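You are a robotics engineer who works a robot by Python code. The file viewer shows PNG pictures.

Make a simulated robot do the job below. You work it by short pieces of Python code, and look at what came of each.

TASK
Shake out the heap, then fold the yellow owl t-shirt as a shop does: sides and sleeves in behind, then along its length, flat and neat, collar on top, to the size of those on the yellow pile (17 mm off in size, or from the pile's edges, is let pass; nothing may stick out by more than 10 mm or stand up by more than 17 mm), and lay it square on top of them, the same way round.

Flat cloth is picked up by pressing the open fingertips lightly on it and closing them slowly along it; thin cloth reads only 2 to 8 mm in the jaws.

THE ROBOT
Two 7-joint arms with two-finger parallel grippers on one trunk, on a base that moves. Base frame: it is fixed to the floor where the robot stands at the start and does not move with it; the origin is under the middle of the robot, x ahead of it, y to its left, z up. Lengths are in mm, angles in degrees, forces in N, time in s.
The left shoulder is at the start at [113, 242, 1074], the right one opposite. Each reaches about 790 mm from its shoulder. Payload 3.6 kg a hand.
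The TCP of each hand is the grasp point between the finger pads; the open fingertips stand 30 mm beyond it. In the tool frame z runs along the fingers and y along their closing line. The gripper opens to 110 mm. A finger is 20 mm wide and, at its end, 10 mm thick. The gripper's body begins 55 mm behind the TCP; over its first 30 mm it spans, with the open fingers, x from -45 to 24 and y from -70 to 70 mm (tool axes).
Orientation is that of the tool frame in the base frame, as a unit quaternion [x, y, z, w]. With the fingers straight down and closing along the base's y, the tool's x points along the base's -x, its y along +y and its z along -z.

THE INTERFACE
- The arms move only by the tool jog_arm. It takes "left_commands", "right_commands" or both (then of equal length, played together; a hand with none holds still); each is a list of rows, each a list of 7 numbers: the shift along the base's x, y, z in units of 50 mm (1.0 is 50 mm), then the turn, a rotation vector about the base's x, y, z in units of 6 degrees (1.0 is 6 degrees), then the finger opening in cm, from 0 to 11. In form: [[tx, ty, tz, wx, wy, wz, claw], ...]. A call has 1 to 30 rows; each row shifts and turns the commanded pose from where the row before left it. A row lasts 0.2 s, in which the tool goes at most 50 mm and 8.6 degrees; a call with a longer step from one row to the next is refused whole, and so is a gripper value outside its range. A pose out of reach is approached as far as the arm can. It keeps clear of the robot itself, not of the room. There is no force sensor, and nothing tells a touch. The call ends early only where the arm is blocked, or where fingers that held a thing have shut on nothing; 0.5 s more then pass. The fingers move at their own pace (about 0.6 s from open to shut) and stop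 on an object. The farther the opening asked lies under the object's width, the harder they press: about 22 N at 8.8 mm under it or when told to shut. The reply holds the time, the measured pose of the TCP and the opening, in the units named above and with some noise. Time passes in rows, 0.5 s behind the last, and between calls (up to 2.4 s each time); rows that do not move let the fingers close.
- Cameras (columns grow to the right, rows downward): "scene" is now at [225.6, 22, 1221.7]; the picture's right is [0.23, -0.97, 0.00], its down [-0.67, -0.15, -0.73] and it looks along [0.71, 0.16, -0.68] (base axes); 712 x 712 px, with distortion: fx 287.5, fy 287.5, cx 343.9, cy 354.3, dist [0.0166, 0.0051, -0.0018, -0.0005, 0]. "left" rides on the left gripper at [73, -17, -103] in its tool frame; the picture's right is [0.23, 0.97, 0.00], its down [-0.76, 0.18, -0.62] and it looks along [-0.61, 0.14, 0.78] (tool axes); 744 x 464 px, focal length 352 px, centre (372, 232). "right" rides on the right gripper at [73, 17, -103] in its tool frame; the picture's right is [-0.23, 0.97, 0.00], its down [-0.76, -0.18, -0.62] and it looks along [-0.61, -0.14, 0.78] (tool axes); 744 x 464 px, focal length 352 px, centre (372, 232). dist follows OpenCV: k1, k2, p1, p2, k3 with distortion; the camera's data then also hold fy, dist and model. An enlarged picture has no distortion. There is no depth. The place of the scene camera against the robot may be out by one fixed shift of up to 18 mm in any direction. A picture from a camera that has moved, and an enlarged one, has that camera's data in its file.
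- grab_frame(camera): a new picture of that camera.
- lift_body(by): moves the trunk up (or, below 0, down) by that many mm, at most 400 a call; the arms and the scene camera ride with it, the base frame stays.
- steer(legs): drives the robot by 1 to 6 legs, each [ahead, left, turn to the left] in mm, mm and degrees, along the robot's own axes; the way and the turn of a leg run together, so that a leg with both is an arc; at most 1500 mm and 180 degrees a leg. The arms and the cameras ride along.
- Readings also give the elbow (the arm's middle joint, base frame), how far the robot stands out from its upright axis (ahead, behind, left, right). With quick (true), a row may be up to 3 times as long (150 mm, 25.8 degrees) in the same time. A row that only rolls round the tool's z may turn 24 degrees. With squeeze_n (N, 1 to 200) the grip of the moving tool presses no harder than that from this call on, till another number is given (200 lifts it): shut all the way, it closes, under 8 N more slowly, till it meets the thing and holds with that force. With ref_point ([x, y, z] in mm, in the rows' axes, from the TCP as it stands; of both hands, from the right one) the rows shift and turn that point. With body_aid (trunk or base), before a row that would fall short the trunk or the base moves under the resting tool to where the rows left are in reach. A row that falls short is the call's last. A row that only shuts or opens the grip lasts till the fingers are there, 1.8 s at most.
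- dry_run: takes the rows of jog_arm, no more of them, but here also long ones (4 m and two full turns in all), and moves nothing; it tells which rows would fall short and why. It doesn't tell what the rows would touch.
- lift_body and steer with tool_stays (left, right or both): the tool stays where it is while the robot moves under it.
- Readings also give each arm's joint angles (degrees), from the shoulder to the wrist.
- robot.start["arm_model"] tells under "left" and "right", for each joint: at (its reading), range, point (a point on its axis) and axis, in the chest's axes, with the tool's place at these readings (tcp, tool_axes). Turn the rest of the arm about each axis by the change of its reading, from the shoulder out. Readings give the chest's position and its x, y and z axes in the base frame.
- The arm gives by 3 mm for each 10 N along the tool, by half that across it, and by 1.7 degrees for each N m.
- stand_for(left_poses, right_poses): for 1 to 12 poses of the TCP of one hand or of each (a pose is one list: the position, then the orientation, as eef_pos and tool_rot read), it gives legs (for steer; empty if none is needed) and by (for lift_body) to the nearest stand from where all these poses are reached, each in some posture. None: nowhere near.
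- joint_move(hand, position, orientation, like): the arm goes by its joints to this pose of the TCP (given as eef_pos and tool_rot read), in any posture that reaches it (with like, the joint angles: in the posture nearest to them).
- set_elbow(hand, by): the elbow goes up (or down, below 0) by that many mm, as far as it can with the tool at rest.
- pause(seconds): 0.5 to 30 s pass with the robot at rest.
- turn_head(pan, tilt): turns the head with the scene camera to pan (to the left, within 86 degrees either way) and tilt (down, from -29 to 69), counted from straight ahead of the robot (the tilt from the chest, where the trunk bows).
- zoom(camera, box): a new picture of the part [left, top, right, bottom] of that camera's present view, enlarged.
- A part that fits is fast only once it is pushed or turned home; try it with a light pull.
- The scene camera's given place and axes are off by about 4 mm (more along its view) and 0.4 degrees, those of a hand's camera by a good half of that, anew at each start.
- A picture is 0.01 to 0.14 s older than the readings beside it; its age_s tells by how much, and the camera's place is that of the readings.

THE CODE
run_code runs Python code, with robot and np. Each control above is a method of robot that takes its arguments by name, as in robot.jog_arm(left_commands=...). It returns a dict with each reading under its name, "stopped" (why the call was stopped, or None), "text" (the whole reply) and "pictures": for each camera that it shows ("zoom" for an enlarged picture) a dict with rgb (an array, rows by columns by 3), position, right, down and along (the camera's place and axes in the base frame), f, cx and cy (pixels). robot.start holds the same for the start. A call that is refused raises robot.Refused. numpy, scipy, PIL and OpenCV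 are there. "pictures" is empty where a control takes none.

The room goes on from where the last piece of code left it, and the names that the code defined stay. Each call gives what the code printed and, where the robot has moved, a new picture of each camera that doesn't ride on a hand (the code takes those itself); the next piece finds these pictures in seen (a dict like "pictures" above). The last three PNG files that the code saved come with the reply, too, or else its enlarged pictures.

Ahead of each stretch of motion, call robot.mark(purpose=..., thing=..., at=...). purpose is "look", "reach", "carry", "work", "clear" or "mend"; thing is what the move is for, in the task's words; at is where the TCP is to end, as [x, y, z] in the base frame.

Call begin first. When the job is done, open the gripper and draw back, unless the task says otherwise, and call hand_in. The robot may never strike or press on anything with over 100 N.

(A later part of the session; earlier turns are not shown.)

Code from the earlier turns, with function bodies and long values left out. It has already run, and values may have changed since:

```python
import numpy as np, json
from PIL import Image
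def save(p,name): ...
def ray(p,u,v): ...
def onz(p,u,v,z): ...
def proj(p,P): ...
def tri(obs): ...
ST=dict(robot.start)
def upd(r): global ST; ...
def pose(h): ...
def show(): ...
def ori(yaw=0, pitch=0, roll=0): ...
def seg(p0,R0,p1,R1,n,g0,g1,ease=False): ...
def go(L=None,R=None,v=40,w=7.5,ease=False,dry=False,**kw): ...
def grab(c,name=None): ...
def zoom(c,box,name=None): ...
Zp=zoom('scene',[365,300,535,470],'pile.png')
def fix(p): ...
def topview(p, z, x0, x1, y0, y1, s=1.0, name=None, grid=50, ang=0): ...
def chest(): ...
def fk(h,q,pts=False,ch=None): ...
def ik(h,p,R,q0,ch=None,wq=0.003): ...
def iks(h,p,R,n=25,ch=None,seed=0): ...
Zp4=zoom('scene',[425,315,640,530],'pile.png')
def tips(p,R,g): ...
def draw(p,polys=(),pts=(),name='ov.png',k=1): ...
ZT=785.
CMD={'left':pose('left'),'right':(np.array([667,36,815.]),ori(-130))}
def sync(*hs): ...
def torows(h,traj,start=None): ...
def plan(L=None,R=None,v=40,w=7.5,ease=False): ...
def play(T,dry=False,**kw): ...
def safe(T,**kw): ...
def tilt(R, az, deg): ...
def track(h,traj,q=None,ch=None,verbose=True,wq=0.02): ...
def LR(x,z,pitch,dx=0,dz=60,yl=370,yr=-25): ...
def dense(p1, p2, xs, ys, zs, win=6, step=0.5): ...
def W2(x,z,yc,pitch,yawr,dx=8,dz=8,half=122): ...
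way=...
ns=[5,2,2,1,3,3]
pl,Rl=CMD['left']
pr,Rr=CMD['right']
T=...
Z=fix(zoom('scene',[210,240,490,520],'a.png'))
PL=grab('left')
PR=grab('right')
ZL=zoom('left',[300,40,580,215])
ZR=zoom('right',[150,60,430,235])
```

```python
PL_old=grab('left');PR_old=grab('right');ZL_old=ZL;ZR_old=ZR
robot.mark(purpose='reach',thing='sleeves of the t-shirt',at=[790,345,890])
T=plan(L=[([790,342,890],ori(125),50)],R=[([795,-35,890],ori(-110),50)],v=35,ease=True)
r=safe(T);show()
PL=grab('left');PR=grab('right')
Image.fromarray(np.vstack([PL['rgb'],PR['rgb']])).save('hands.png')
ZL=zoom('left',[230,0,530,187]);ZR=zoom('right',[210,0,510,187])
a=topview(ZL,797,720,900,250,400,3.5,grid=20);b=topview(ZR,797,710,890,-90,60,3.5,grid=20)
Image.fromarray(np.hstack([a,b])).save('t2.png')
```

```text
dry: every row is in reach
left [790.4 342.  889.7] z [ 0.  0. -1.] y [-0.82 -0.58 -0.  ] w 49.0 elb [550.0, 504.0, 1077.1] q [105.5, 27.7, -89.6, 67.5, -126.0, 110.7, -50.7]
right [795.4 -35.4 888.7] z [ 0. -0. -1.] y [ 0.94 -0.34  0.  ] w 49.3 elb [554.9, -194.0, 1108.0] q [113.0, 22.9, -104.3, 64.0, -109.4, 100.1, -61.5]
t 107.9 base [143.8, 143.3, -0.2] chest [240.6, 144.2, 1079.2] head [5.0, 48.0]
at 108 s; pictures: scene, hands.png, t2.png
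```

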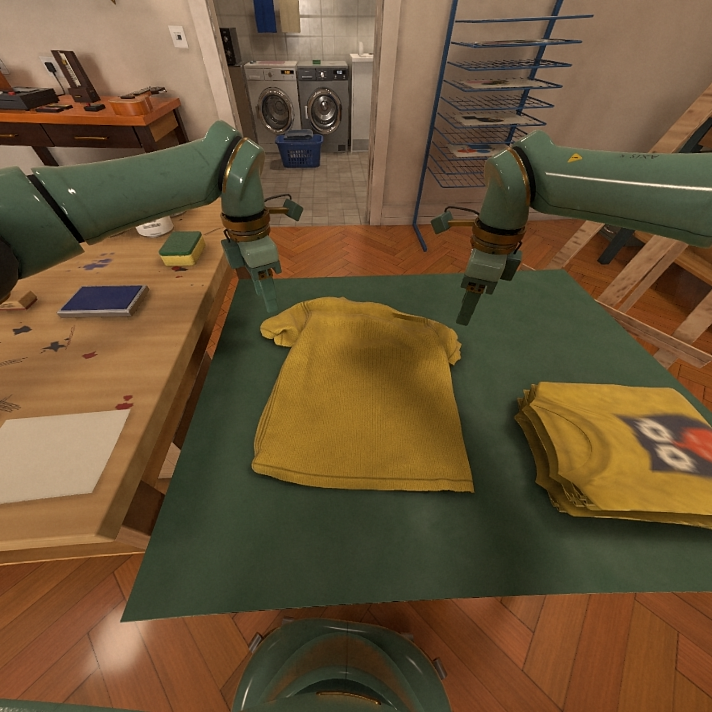

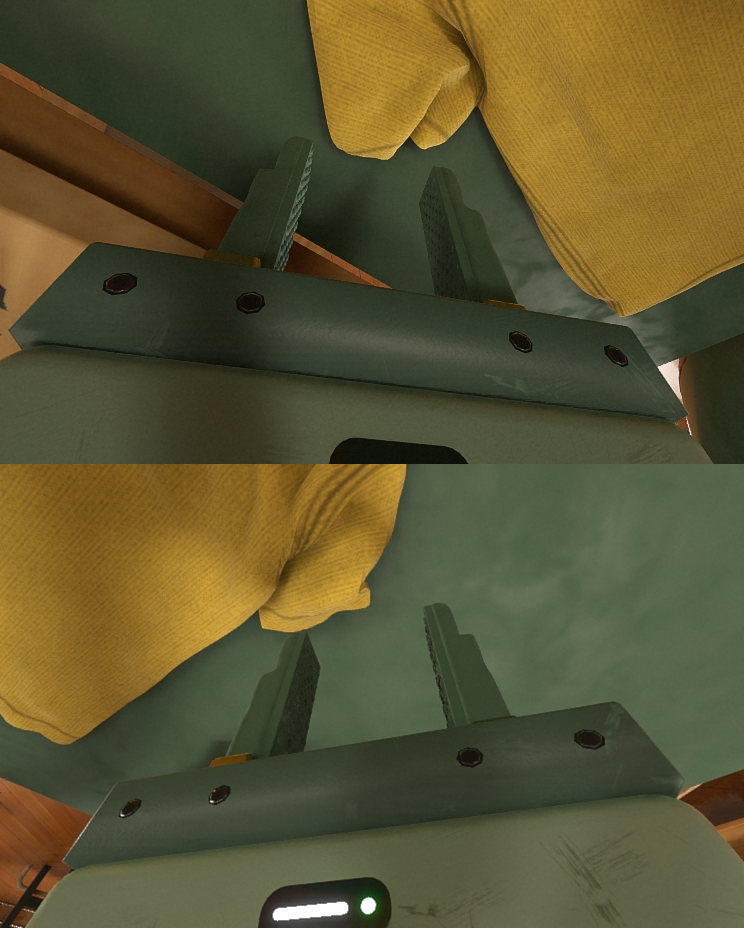

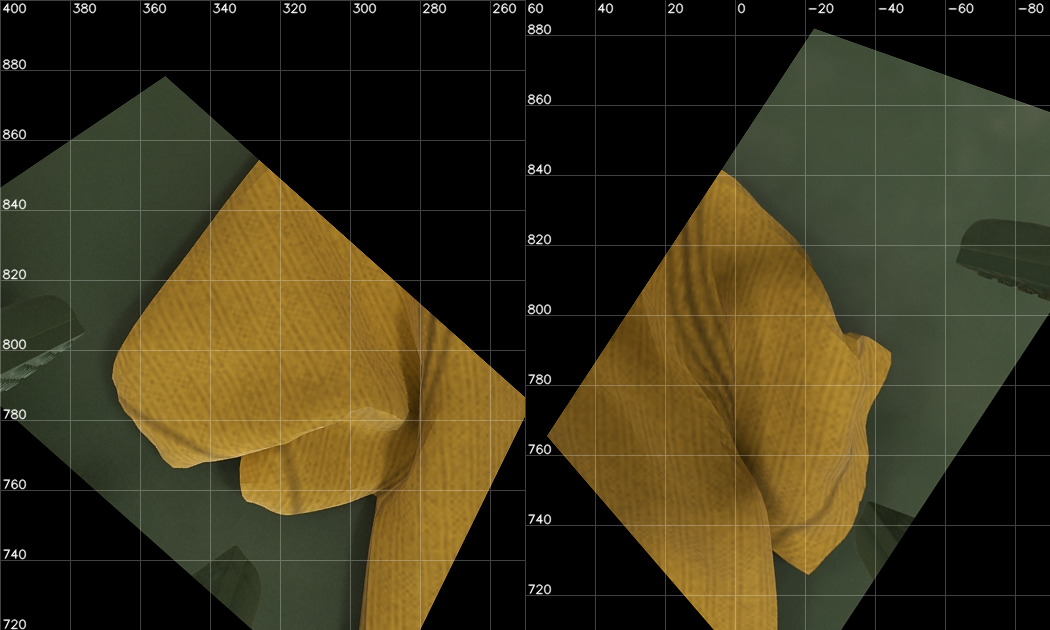

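```python
RL=ori(138);RR=ori(-100)
T=plan(L=[([793,350,845],RL,44),([793,350,818],RL,44,2),([793,350,818],RL,0,6),(None,None,0,1)],
       R=[([780,-29,845],RR,46),([780,-29,818],RR,46,2),([780,-29,818],RR,0,6),(None,None,0,1)],v=35)
r=safe(T);show()
robot.mark(purpose='work',thing='sleeves of the t-shirt: draw them out flat',at=[812,372,850])
T=plan(L=[([795,354,845],ori(130),0,2),([812,372,855],ori(110),0,4)],R=[([782,-34,845],RR,0),([806,-62,855],ori(-100),0)],v=35)
r=safe(T);show()
Z=fix(zoom('scene',[220,240,500,520],'a.png'))
PL=grab('left');PR=grab('right')
Image.fromarray(np.vstack([PL['rgb'],PR['rgb']])).save('hands.png')
```

```text
dry: every row is in reach
left [794.2 349.6 817.6] z [ 0.  0. -1.] y [-0.67 -0.74 -0.  ] w 3.7 elb [548.2, 501.0, 1034.0] q [96.9, 27.1, -87.9, 64.4, -128.3, 103.2, -36.9]
right [780.8 -28.7 818.1] z [-0. -0. -1.] y [ 0.98 -0.18 -0.  ] w 5.6 elb [554.9, -198.0, 1070.8] q [105.9, 23.7, -105.0, 67.5, -110.8, 91.9, -64.6]
t 111.7 base [143.8, 143.3, -0.2] chest [240.1, 144.1, 1079.0] head [5.0, 48.0]
dry: every row is in reach
left [812.7 371.3 853.9] z [ 0.  0. -1.] y [-0.94 -0.34 -0.  ] w 3.4 elb [552.0, 499.1, 1060.1] q [102.4, 26.7, -90.6, 58.6, -124.6, 105.4, -71.1]
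right [807.4 -62.2 854.2] z [-0. -0. -1.] y [ 0.98 -0.18 -0.  ] w 5.6 elb [554.9, -197.9, 1089.0] q [109.6, 23.5, -105.8, 59.3, -108.4, 96.3, -75.0]
t 113.7 base [143.8, 143.3, -0.2] chest [240.8, 143.8, 1078.3] head [5.0, 48.0]
at 114 s; pictures: scene, a.png, hands.png
```

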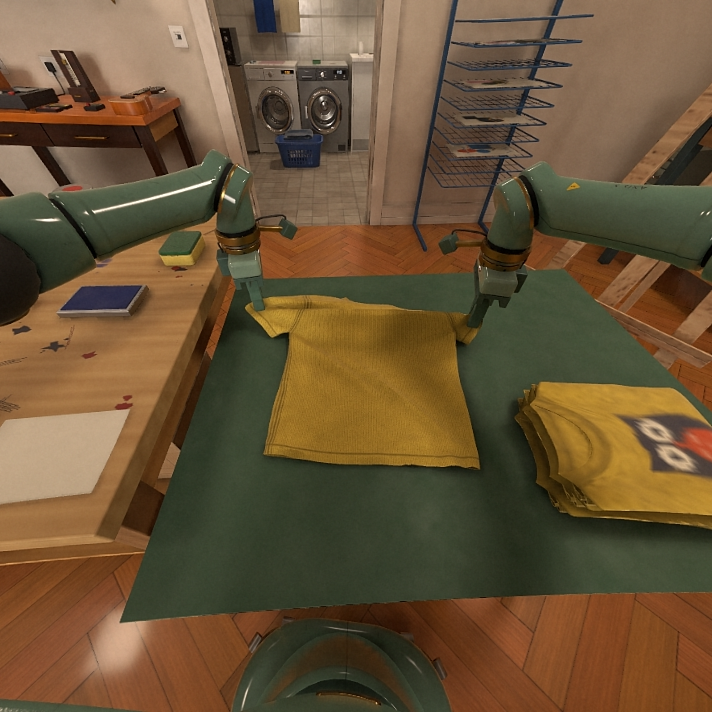

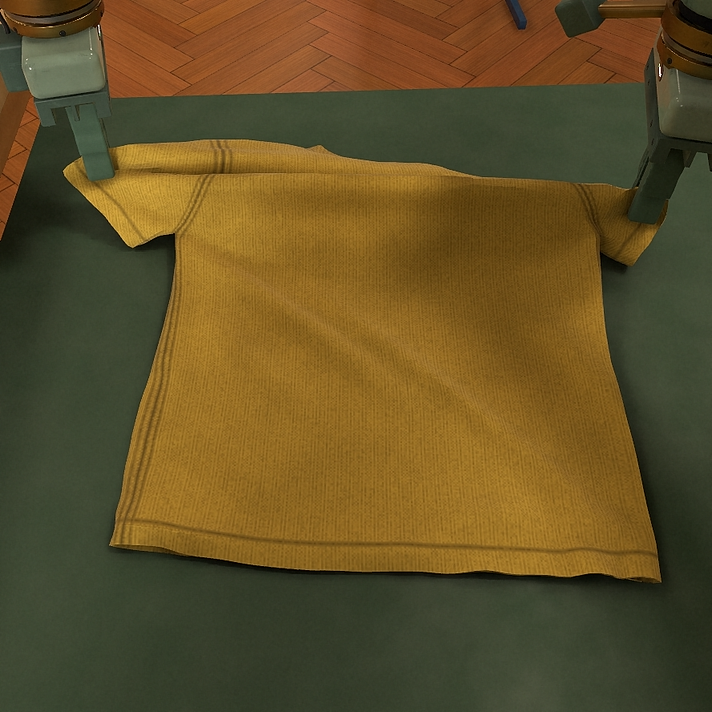

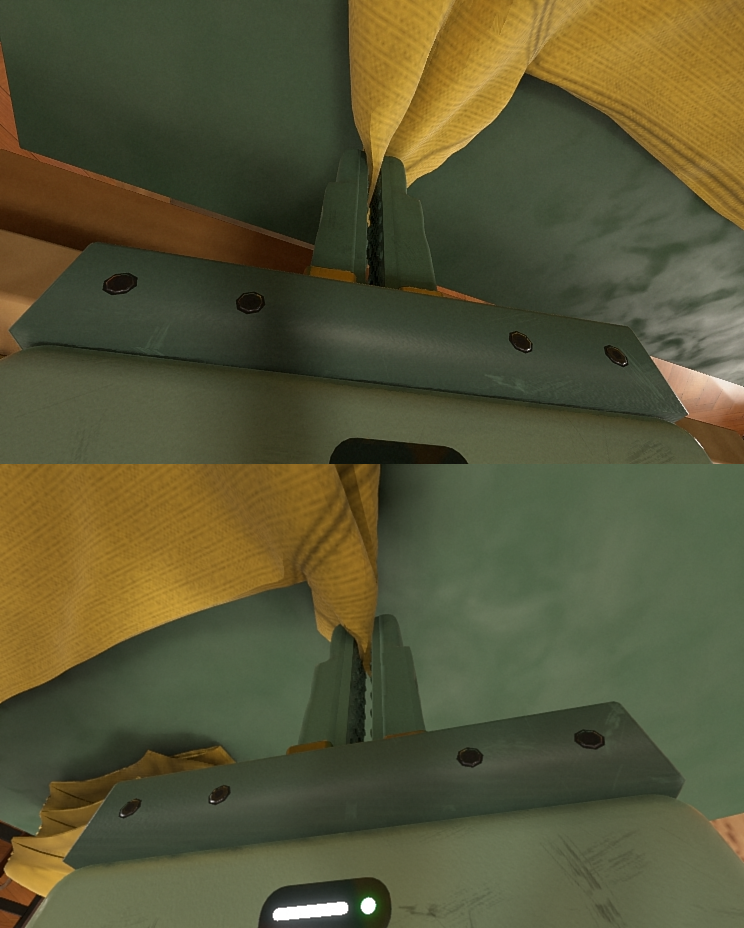

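```python
T=plan(L=[([785,372,905],ori(105),0,3),([755,372,865],None,0,3),([725,372,824],None,0,4)],R=[([780,-60,915],ori(-100),0),([745,-60,865],None,0),([710,-60,824],None,0)],v=35)
r=safe(T);show()
Z=fix(zoom('scene',[220,240,500,520],'a.png'))
topview(Z,ZT+3,440,980,-100,440,1.6,'top.png')
```

```text
dry: every row is in reach
left [725.4 371.5 823.7] z [ 0. -0. -1.] y [-0.97 -0.26 -0.  ] w 3.4 elb [513.0, 567.0, 1043.0] q [98.1, 41.0, -90.5, 89.2, -127.1, 102.2, -58.2]
right [710.1 -59.9 823.5] z [ 0. -0. -1.] y [ 0.98 -0.18  0.  ] w 5.6 elb [521.1, -269.0, 1078.0] q [107.5, 38.2, -104.4, 92.8, -116.3, 92.1, -53.3]
t 116.2 base [143.8, 143.3, -0.2] chest [240.5, 143.8, 1078.8] head [5.0, 48.0]
at 116 s; pictures: scene, a.png, top.png
```

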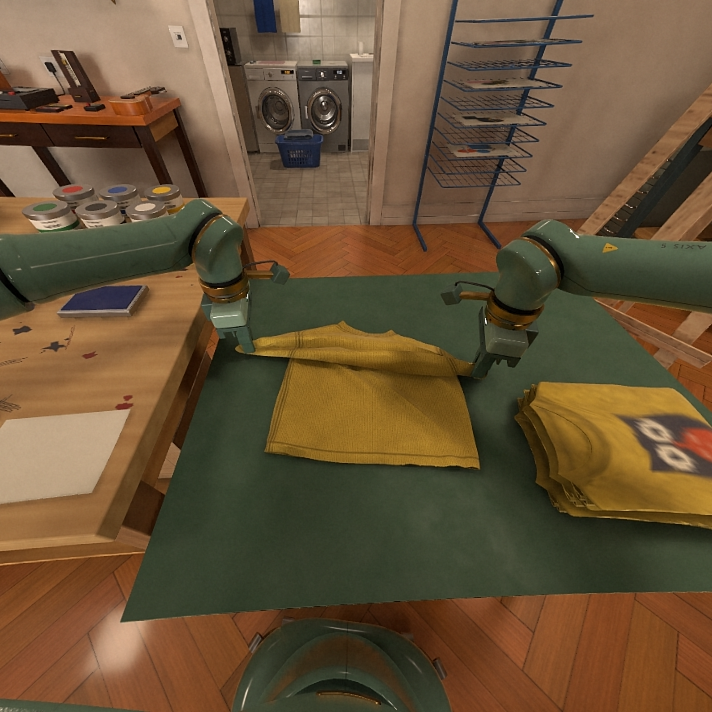

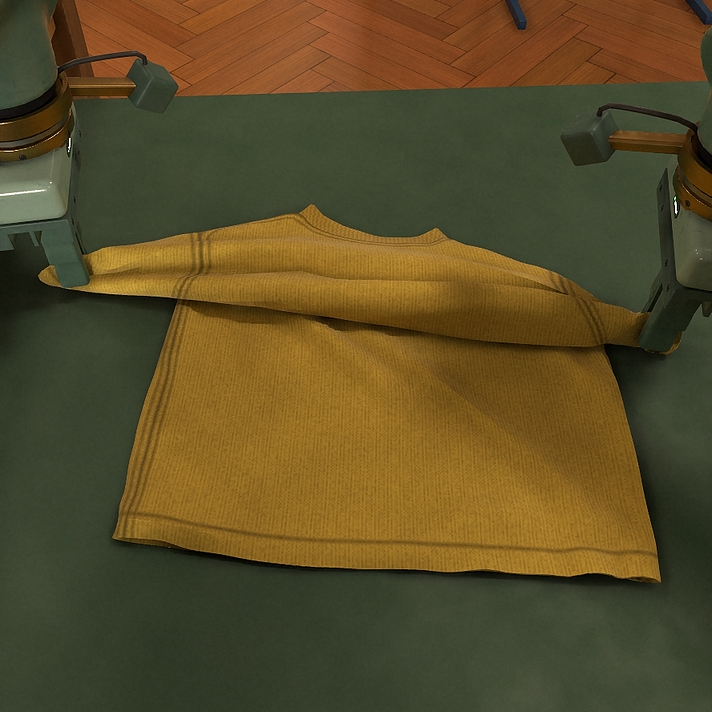

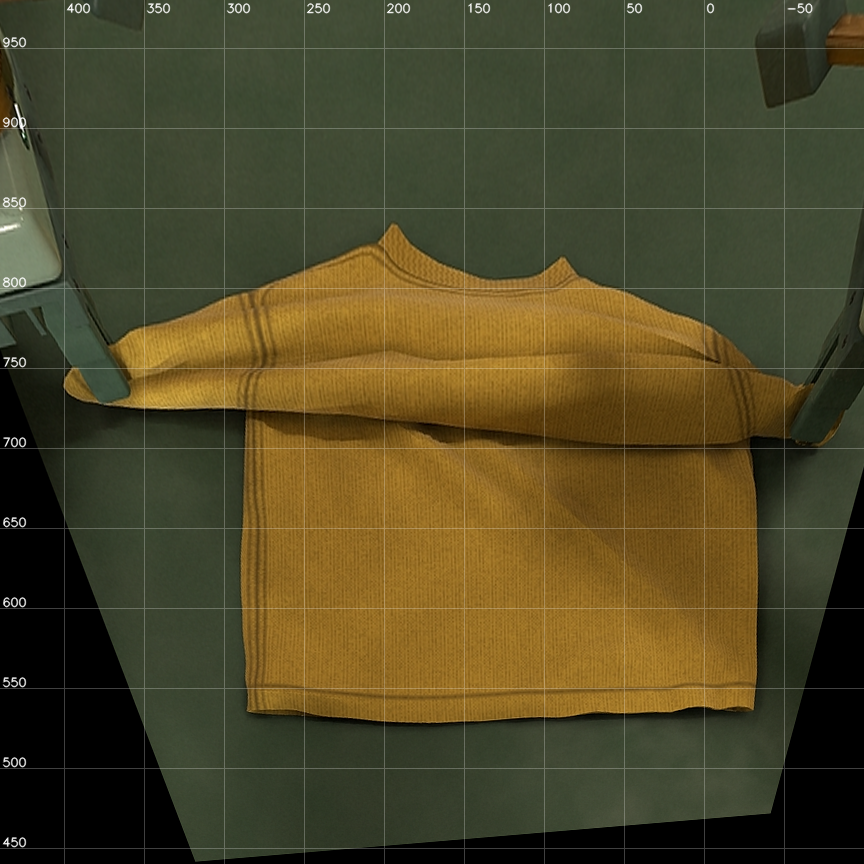

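```python
T=plan(L=[([808,370,826],ori(110),0,7)],R=[([808,-60,826],ori(-105),0)],v=35)
r=safe(T);show()
Z=fix(zoom('scene',[220,240,500,520],'a.png'))
topview(Z,ZT+3,440,980,-100,440,1.6,'top.png')
```

```text
dry: every row is in reach
left [808.7 369.5 826.5] z [-0. -0. -1.] y [-0.94 -0.34  0.  ] w 3.4 elb [551.0, 499.0, 1046.1] q [99.7, 26.7, -91.1, 58.8, -123.7, 101.7, -69.4]
right [808.5 -59.8 825.6] z [ 0.  0. -1.] y [ 0.97 -0.26  0.  ] w 5.6 elb [555.9, -193.9, 1069.1] q [105.4, 23.0, -103.7, 57.9, -110.5, 93.9, -69.4]
t 118.2 base [143.8, 143.3, -0.2] chest [240.4, 143.6, 1078.8] head [5.0, 48.0]
at 118 s; pictures: scene, a.png, top.png
```

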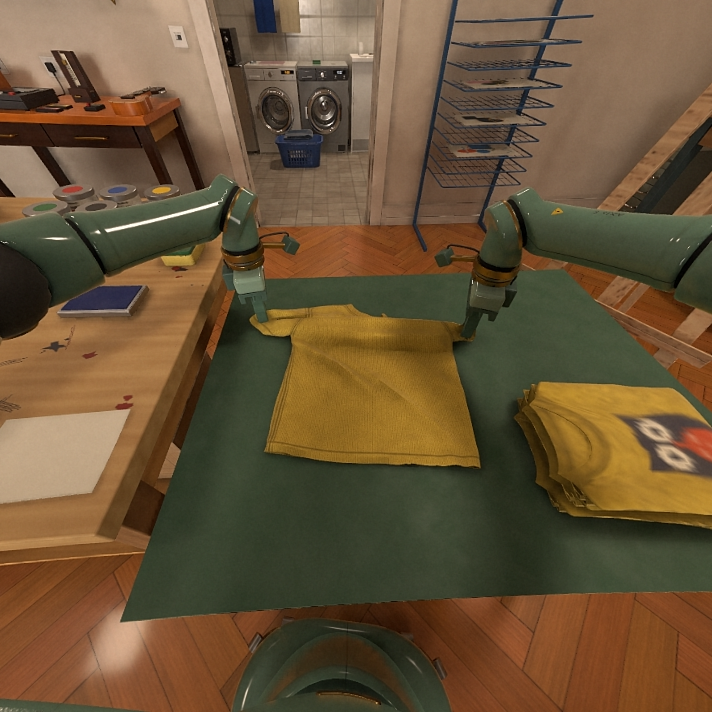

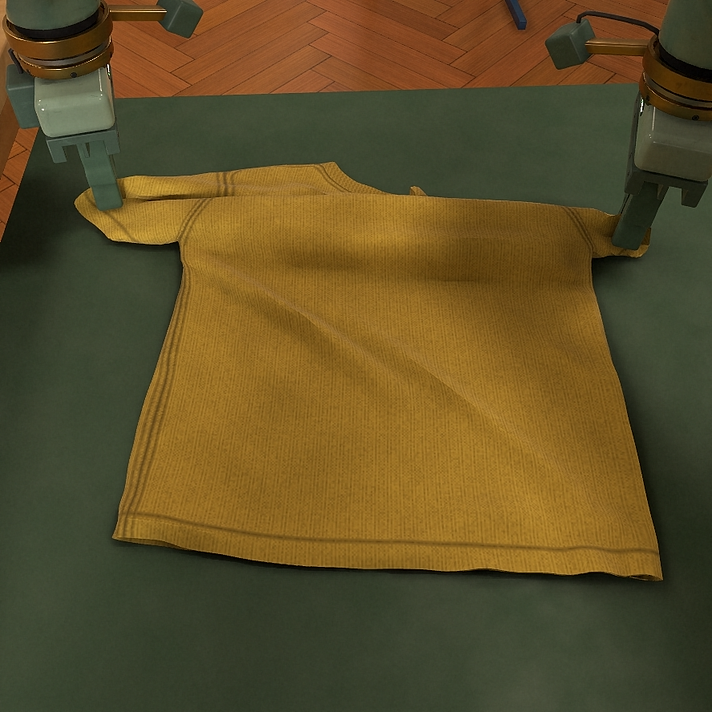

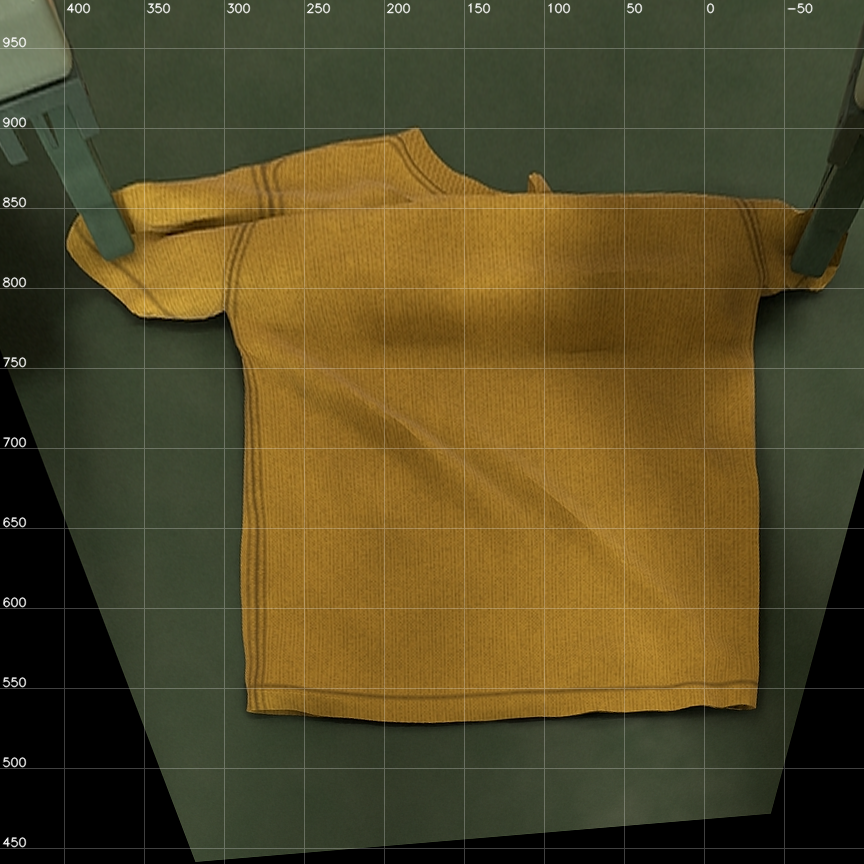

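```python
pl,Rl=CMD['left'];pr,Rr=CMD['right']
robot.mark(purpose='clear',thing='sleeves of the t-shirt',at=[790,360,880])
T=plan(L=[(pl+[0,0,-5],None,36,2),(pl+[-5,0,55],None,40)],R=[(pr+[0,0,-5],None,40,2),(pr+[-5,0,55],None,44)],v=35)
r=safe(T)
robot.mark(purpose='reach',thing='hem corners of the t-shirt',at=[545,270,817])
RL=tilt(ori(90),0,5);RR=tilt(ori(-90),0,5)
T=plan(L=[([540,270,880],RL,36)],R=[([540,-14,885],RR,36)],v=40,ease=True)
r=safe(T);show()
Z=fix(zoom('scene',[220,240,500,520],'a.png'))
PL=grab('left');PR=grab('right')
Image.fromarray(np.vstack([PL['rgb'],PR['rgb']])).save('hands.png')
a=topview(PL,788,490,610,230,350,4,grid=20);b=topview(PR,788,490,610,-90,30,4,grid=20)
Image.fromarray(np.hstack([a,b])).save('t2.png')
```

```text
dry: every row is in reach
dry: every row is in reach
left [540.7 270.6 880.3] z [ 0.09 -0.   -1.  ] y [-1.    0.   -0.09] w 37.5 elb [519.9, 560.0, 1062.0] q [102.4, 39.4, -88.0, 134.3, -133.0, 112.4, -31.9]
right [540.5 -13.7 883.8] z [ 0.09  0.   -1.  ] y [ 1.   -0.    0.09] w 36.3 elb [495.0, -300.1, 1111.9] q [115.7, 45.2, -101.2, 136.4, -122.6, 98.6, -29.3]
t 122.7 base [143.8, 143.3, -0.2] chest [240.7, 143.7, 1078.1] head [5.0, 48.0]
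at 123 s; pictures: scene, a.png, hands.png, t2.png
```

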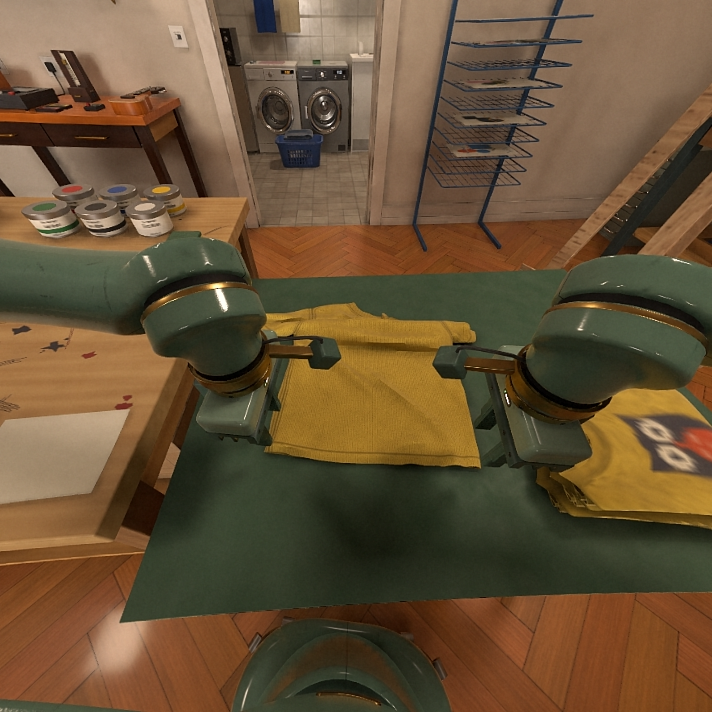

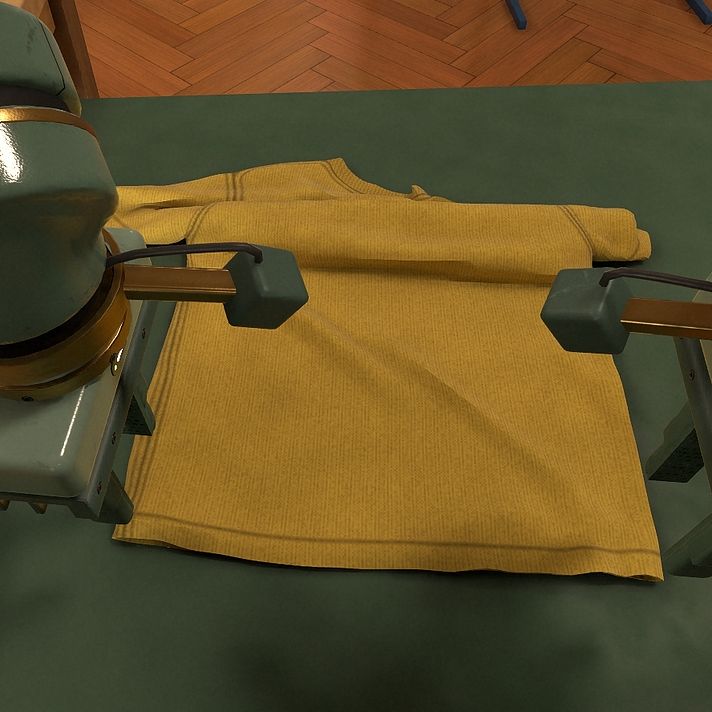

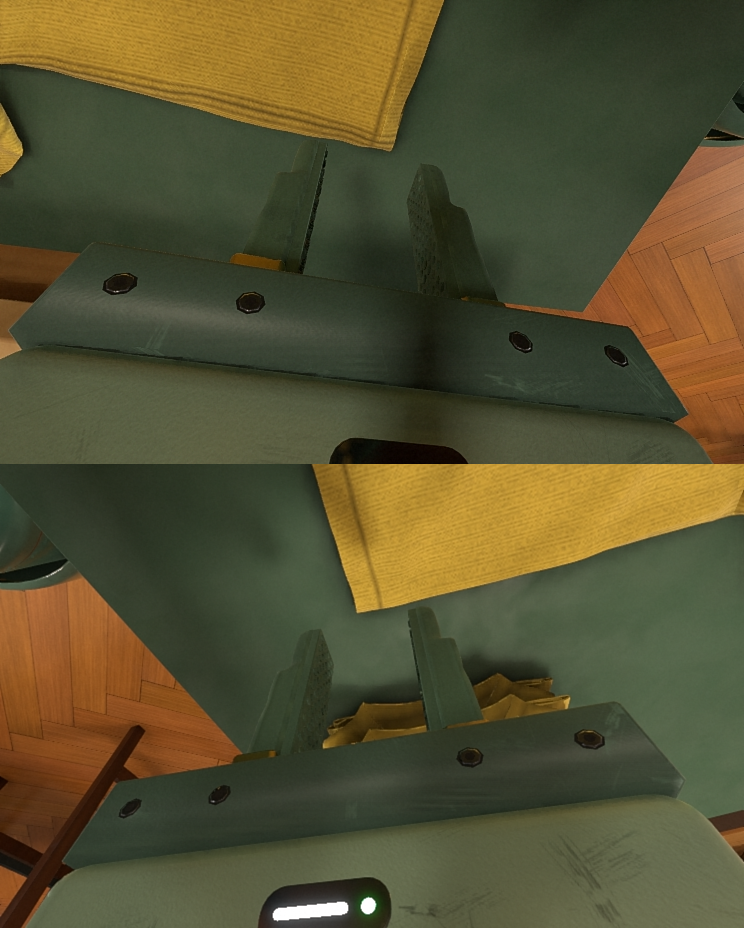

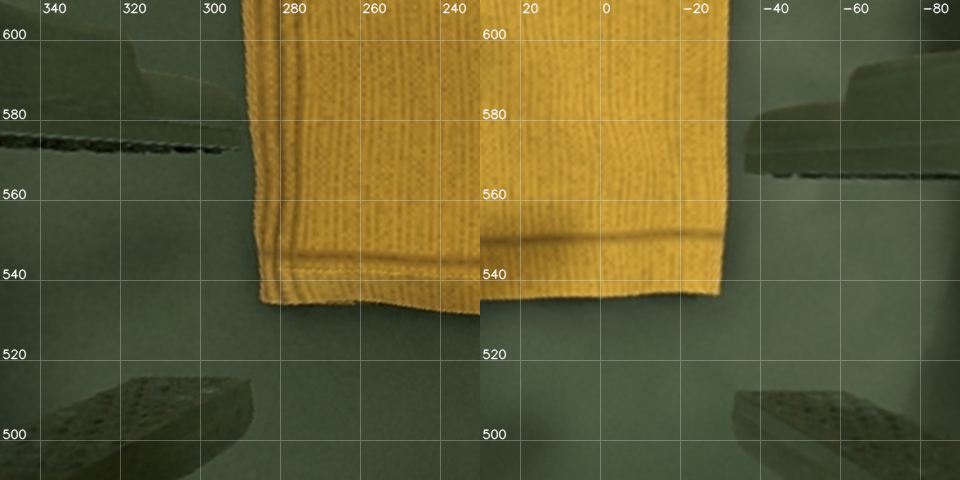

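```python
zc=815.5
T=plan(L=[([539,270,835],RL,36),([539,270,zc],RL,36,2),([537,270,zc],RL,0,6),(None,None,0,1)],
       R=[([541,-15,835],RR,36),([541,-15,zc],RR,36,2),([539,-15,zc],RR,0,6),(None,None,0,1)],v=35)
r=safe(T);show()
RL2=tilt(ori(90),0,-18);RR2=tilt(ori(-90),0,-18)
T=plan(L=[([534,271,825],tilt(ori(90),0,0),0,2),([452,292,824],RL2,0,8)],R=[([536,-15,825],tilt(ori(-90),0,0),0),([452,5,824],RR2,0)],v=35)
if min(ST['left_width'],ST['right_width'])>1.5:
    robot.mark(purpose='work',thing='t-shirt: draw it flat by the hem',at=[452,292,824])
    r=safe(T);show()
Z=fix(zoom('scene',[200,270,520,590],'a.png'))
topview(Z,ZT+3,400,940,-100,440,1.6,'top.png')
```

```text
dry: every row is in reach
left [537.9 270.3 815.6] z [ 0.08 -0.   -1.  ] y [-1.    0.   -0.08] w 3.1 elb [516.0, 559.0, 1021.0] q [94.0, 39.2, -93.6, 133.0, -142.7, 107.4, -29.8]
right [539.3 -14.8 814.8] z [ 0.08  0.   -1.  ] y [1.   0.   0.08] w 3.1 elb [502.0, -294.9, 1072.0] q [106.9, 44.0, -107.6, 134.8, -133.7, 92.9, -25.1]
t 131.3 base [143.8, 143.3, -0.2] chest [240.6, 143.8, 1078.3] head [5.0, 48.0]
dry: every row is in reach
left [453.4 291.4 824.3] z [-0.31 -0.   -0.95] y [-0.95  0.    0.31] w 2.8 elb [495.8, 581.0, 1006.1] q [89.0, 44.1, -89.0, 136.7, -123.0, 110.1, -32.9]
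right [452.    5.6 823. ] z [-0.31 -0.   -0.95] y [ 0.95 -0.   -0.31] w 3.1 elb [512.9, -280.2, 1051.9] q [101.6, 40.5, -102.3, 135.9, -113.7, 96.3, -25.5]
t 133.9 base [143.8, 143.3, -0.2] chest [240.8, 143.7, 1078.2] head [5.0, 48.0]
at 134 s; pictures: scene, a.png, top.png
```

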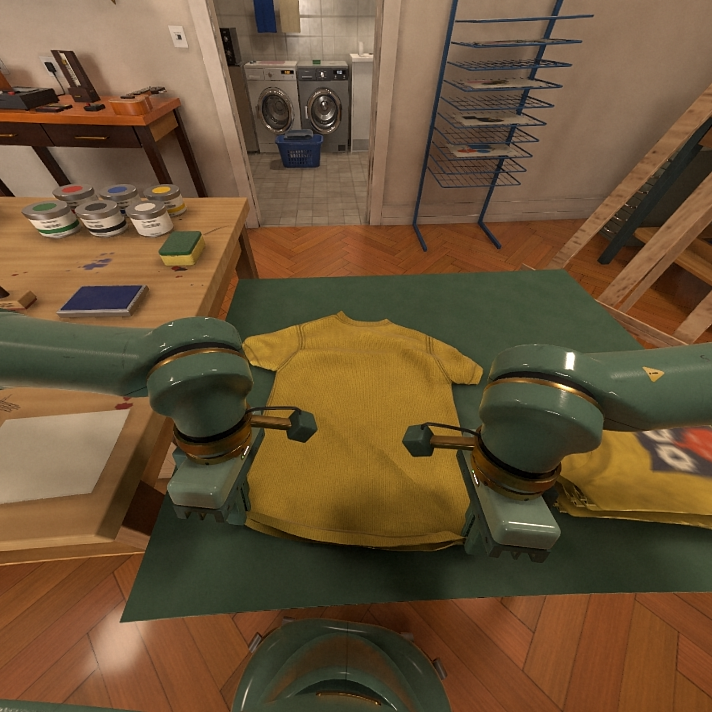

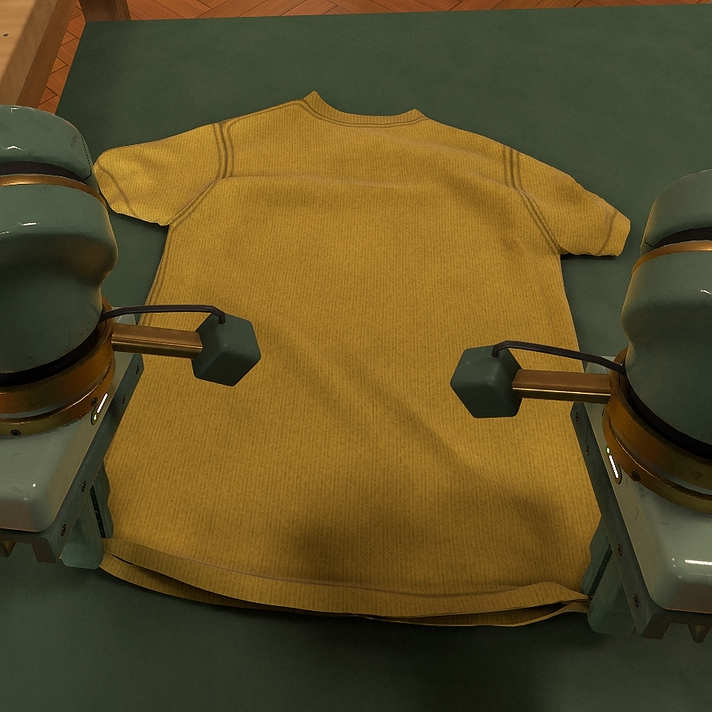

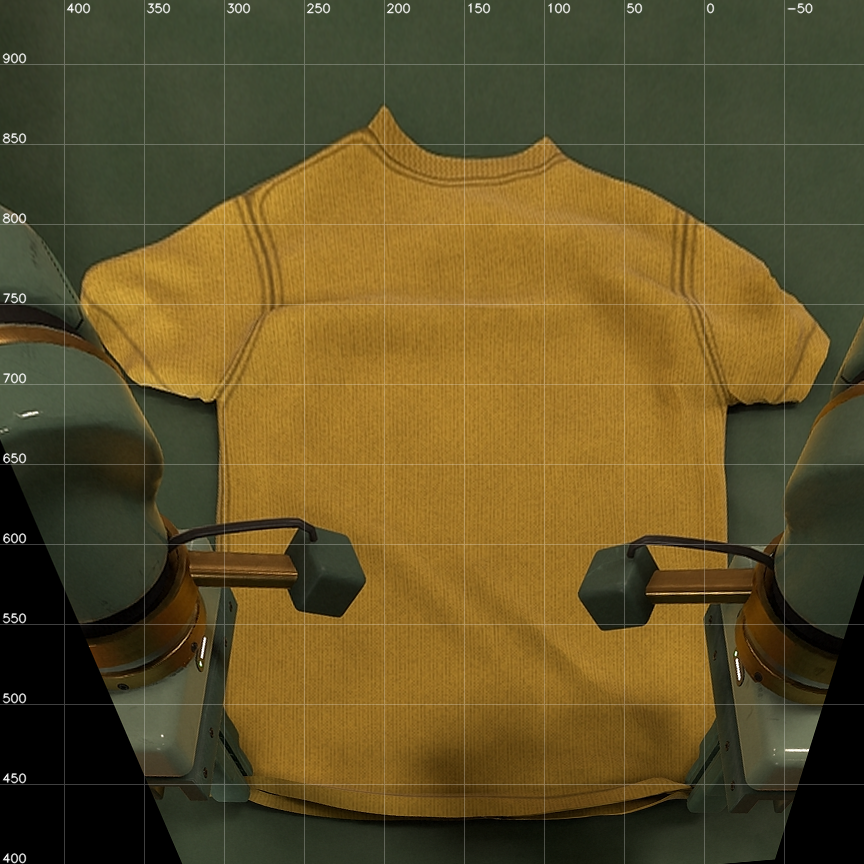

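```python
pl,Rl=CMD['left'];pr,Rr=CMD['right']
robot.mark(purpose='clear',thing='hem of the t-shirt',at=[470,310,880])
T=plan(L=[(pl+[-3,0,-3],tilt(ori(90),0,-14),26,2),([452,300,870],tilt(ori(90),0,-18),34,2),([480,335,905],tilt(ori(90),0,-18),34)],
       R=[(pr+[-3,0,-3],tilt(ori(-90),0,-14),26,2),([452,0,875],tilt(ori(-90),0,-18),34,2),([500,-45,930],tilt(ori(-100),0,-15),34)],v=35)
r=safe(T);show()
Z=fix(zoom('scene',[200,270,520,590],'a.png'))
topview(Z,ZT+3,400,940,-100,440,1.6,'top.png')
PL=grab('left');PR=grab('right')
Image.fromarray(np.vstack([PL['rgb'],PR['rgb']])).save('hands.png')
```

```text
dry: every row is in reach
left [481.4 334.6 905.6] z [-0.31 -0.   -0.95] y [-0.95  0.    0.31] w 34.4 elb [473.0, 615.9, 1063.1] q [101.3, 52.7, -82.7, 135.0, -111.2, 119.3, -46.3]
right [500.2 -45.4 929.1] z [-0.26 -0.   -0.97] y [ 0.95 -0.18 -0.26] w 33.5 elb [471.0, -324.0, 1117.2] q [117.4, 51.4, -95.0, 132.1, -102.3, 110.8, -35.6]
t 136.1 base [143.8, 143.3, -0.2] chest [240.8, 143.7, 1078.2] head [5.0, 48.0]
at 136 s; pictures: scene, a.png, top.png, hands.png
```

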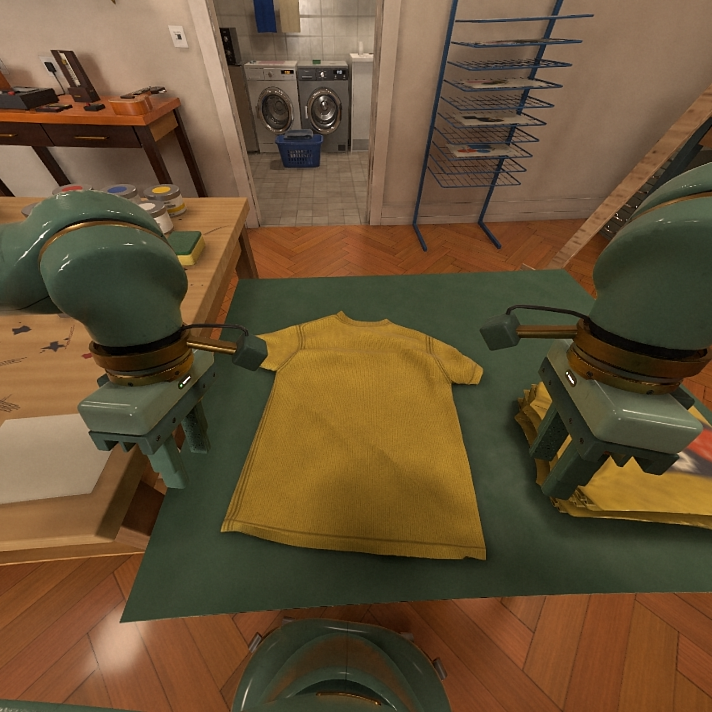

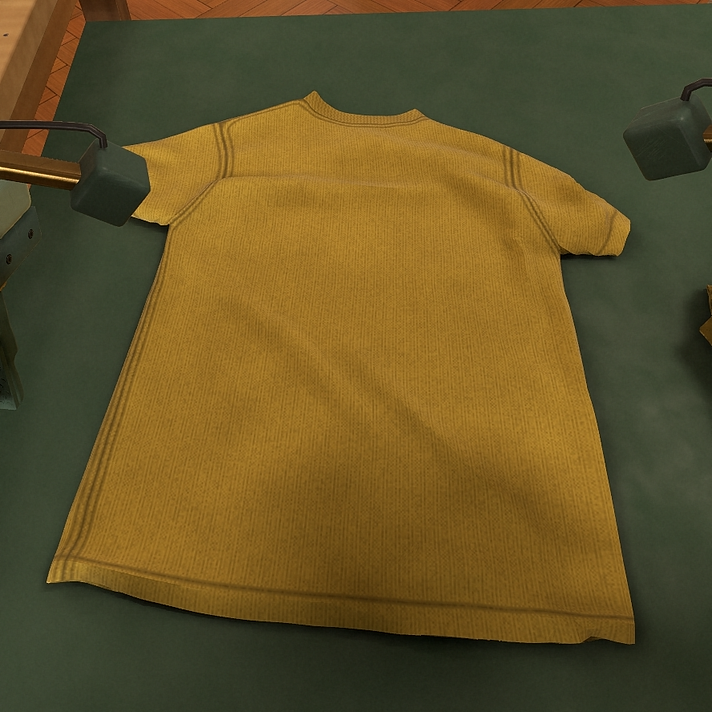

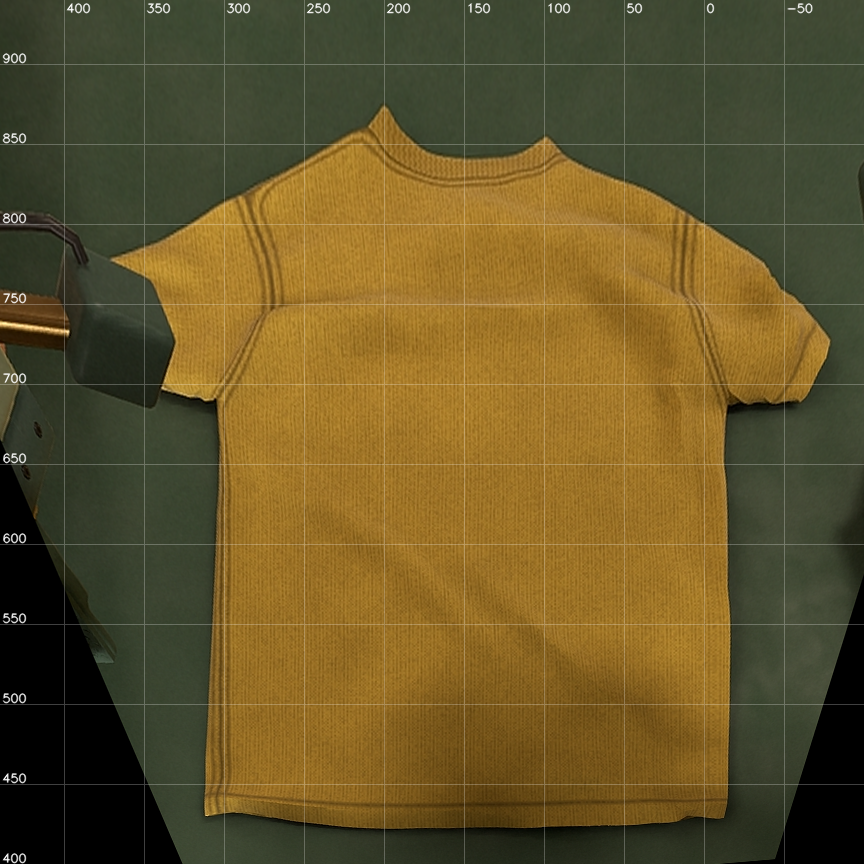

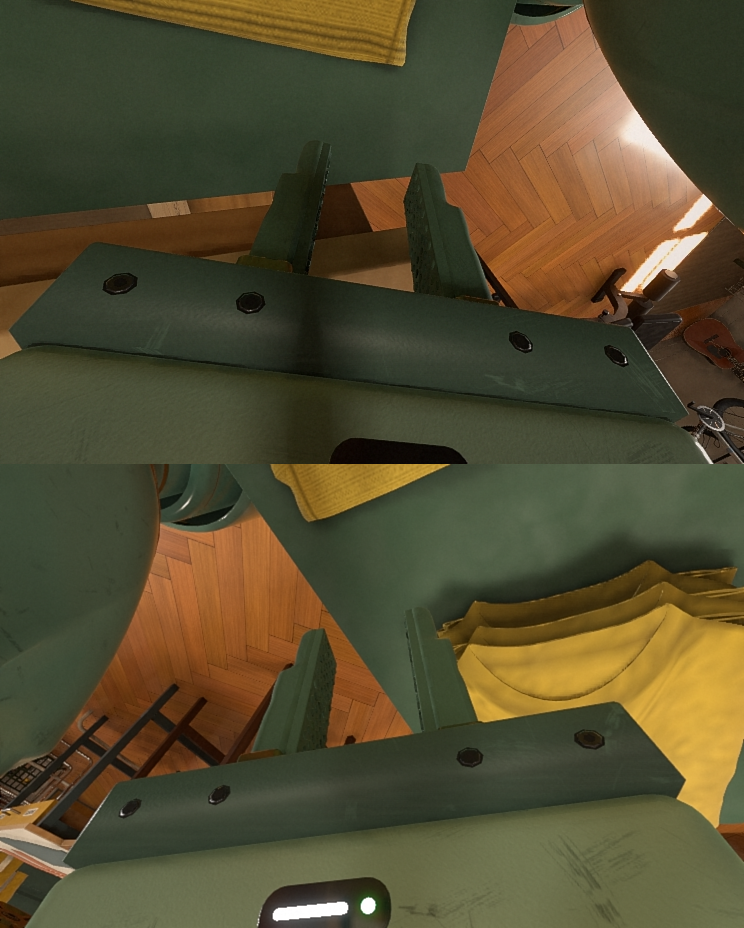

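```python
a=topview(fix(Zp),842,450,700,-350,-70,3,grid=20);b=topview(fix(Zp4),842,450,700,-350,-70,3,grid=20)
Image.fromarray(np.hstack([a,b])).save('t2.png')
def TP(tip,R,g,n=1):
    return (np.array(tip,float)-30*R.as_matrix()[:,2],R,g,n)
RLa=tilt(ori(180),90,5);RRa=tilt(ori(-207),63,5)
Tpre=plan(L=[TP([500,150,900],tilt(ori(140),0,-8),34),TP([446,-10,850],RLa,36)],R=[TP([620,-60,900],ori(-155),34),TP([711,-66,850],RRa,36)],v=40)
print(len(Tpre['left']));play(Tpre,dry=True)
```

```text
15
dry: every row is in reach
at 136 s; pictures: scene, t2.png
```

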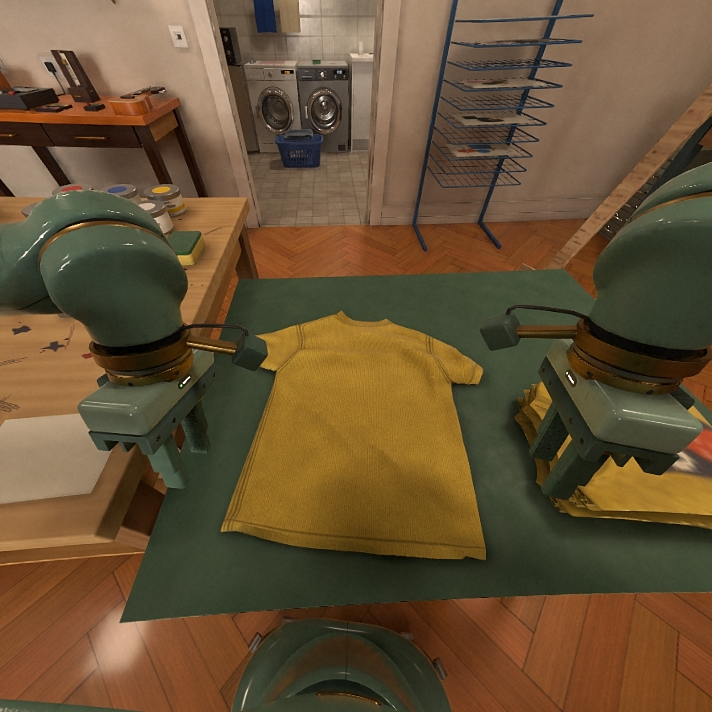

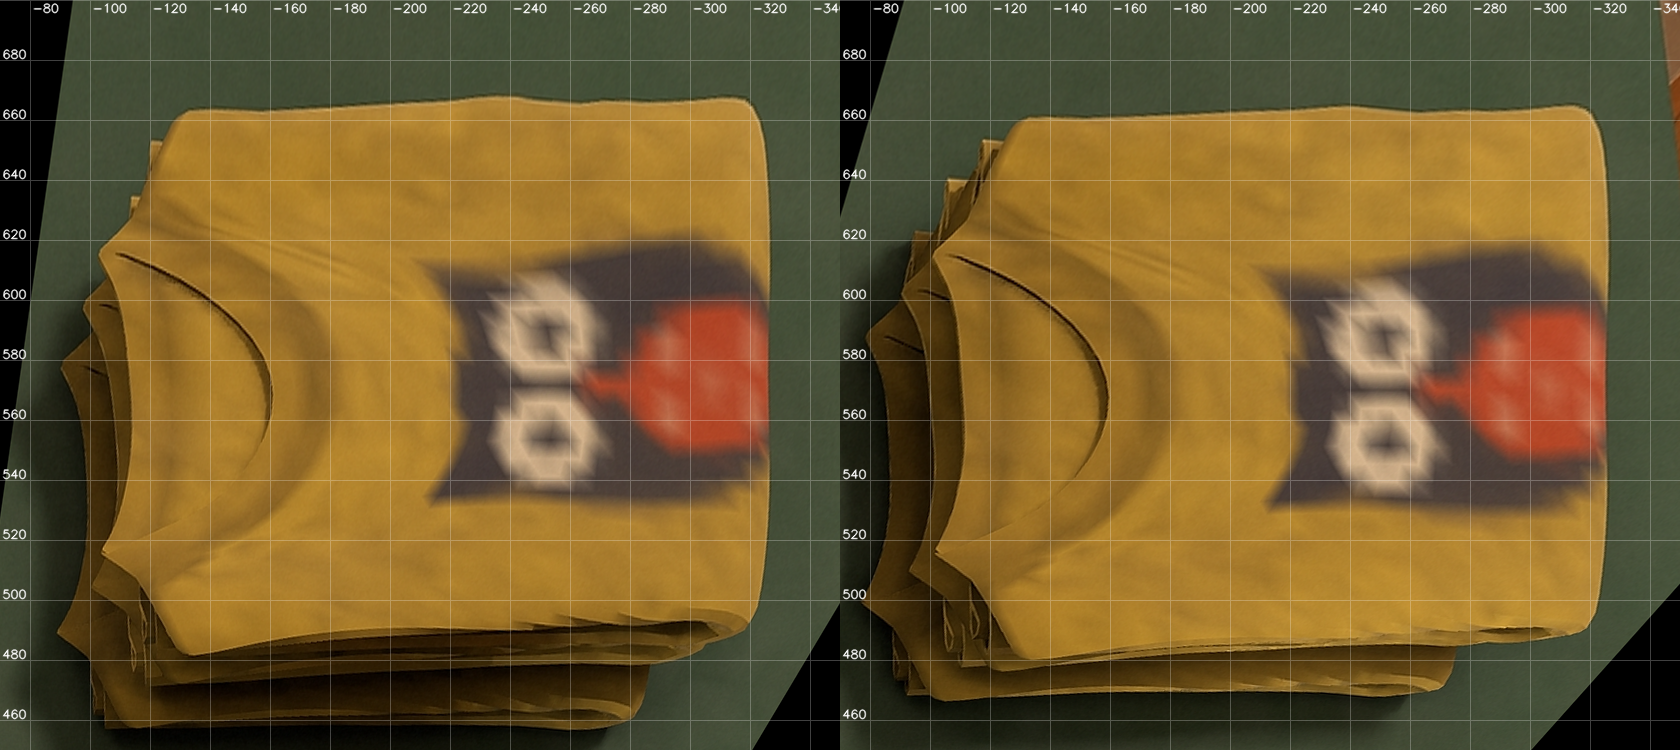

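```python
robot.mark(purpose='reach',thing='right side and sleeve of the t-shirt',at=[711,-66,815])
r=safe(Tpre);show()
PL=grab('left');PR=grab('right')
Image.fromarray(np.vstack([PL['rgb'],PR['rgb']])).save('hands.png')
a=topview(PL,788,400,520,-70,50,4,grid=20);b=topview(PR,792,660,780,-120,0,4,grid=20)
Image.fromarray(np.hstack([a,b])).save('t2.png')
```

```text
dry: every row is in reach
left [446.9 -12.7 880. ] z [ 0.    0.09 -1.  ] y [ 0.   -1.   -0.09] w 34.4 elb [536.9, 243.9, 1038.0] q [97.1, -21.4, -86.2, 93.3, -140.3, 127.3, 69.5]
right [710.4 -68.9 877.9] z [ 0.03  0.07 -1.  ] y [-0.45 -0.89 -0.08] w 36.6 elb [503.9, -292.0, 1069.8] q [104.0, 43.5, -89.7, 95.9, -121.7, 102.7, 47.2]
t 139.6 base [143.8, 143.3, -0.2] chest [240.3, 143.9, 1079.6] head [5.0, 48.0]
at 140 s; pictures: scene, hands.png, t2.png
```

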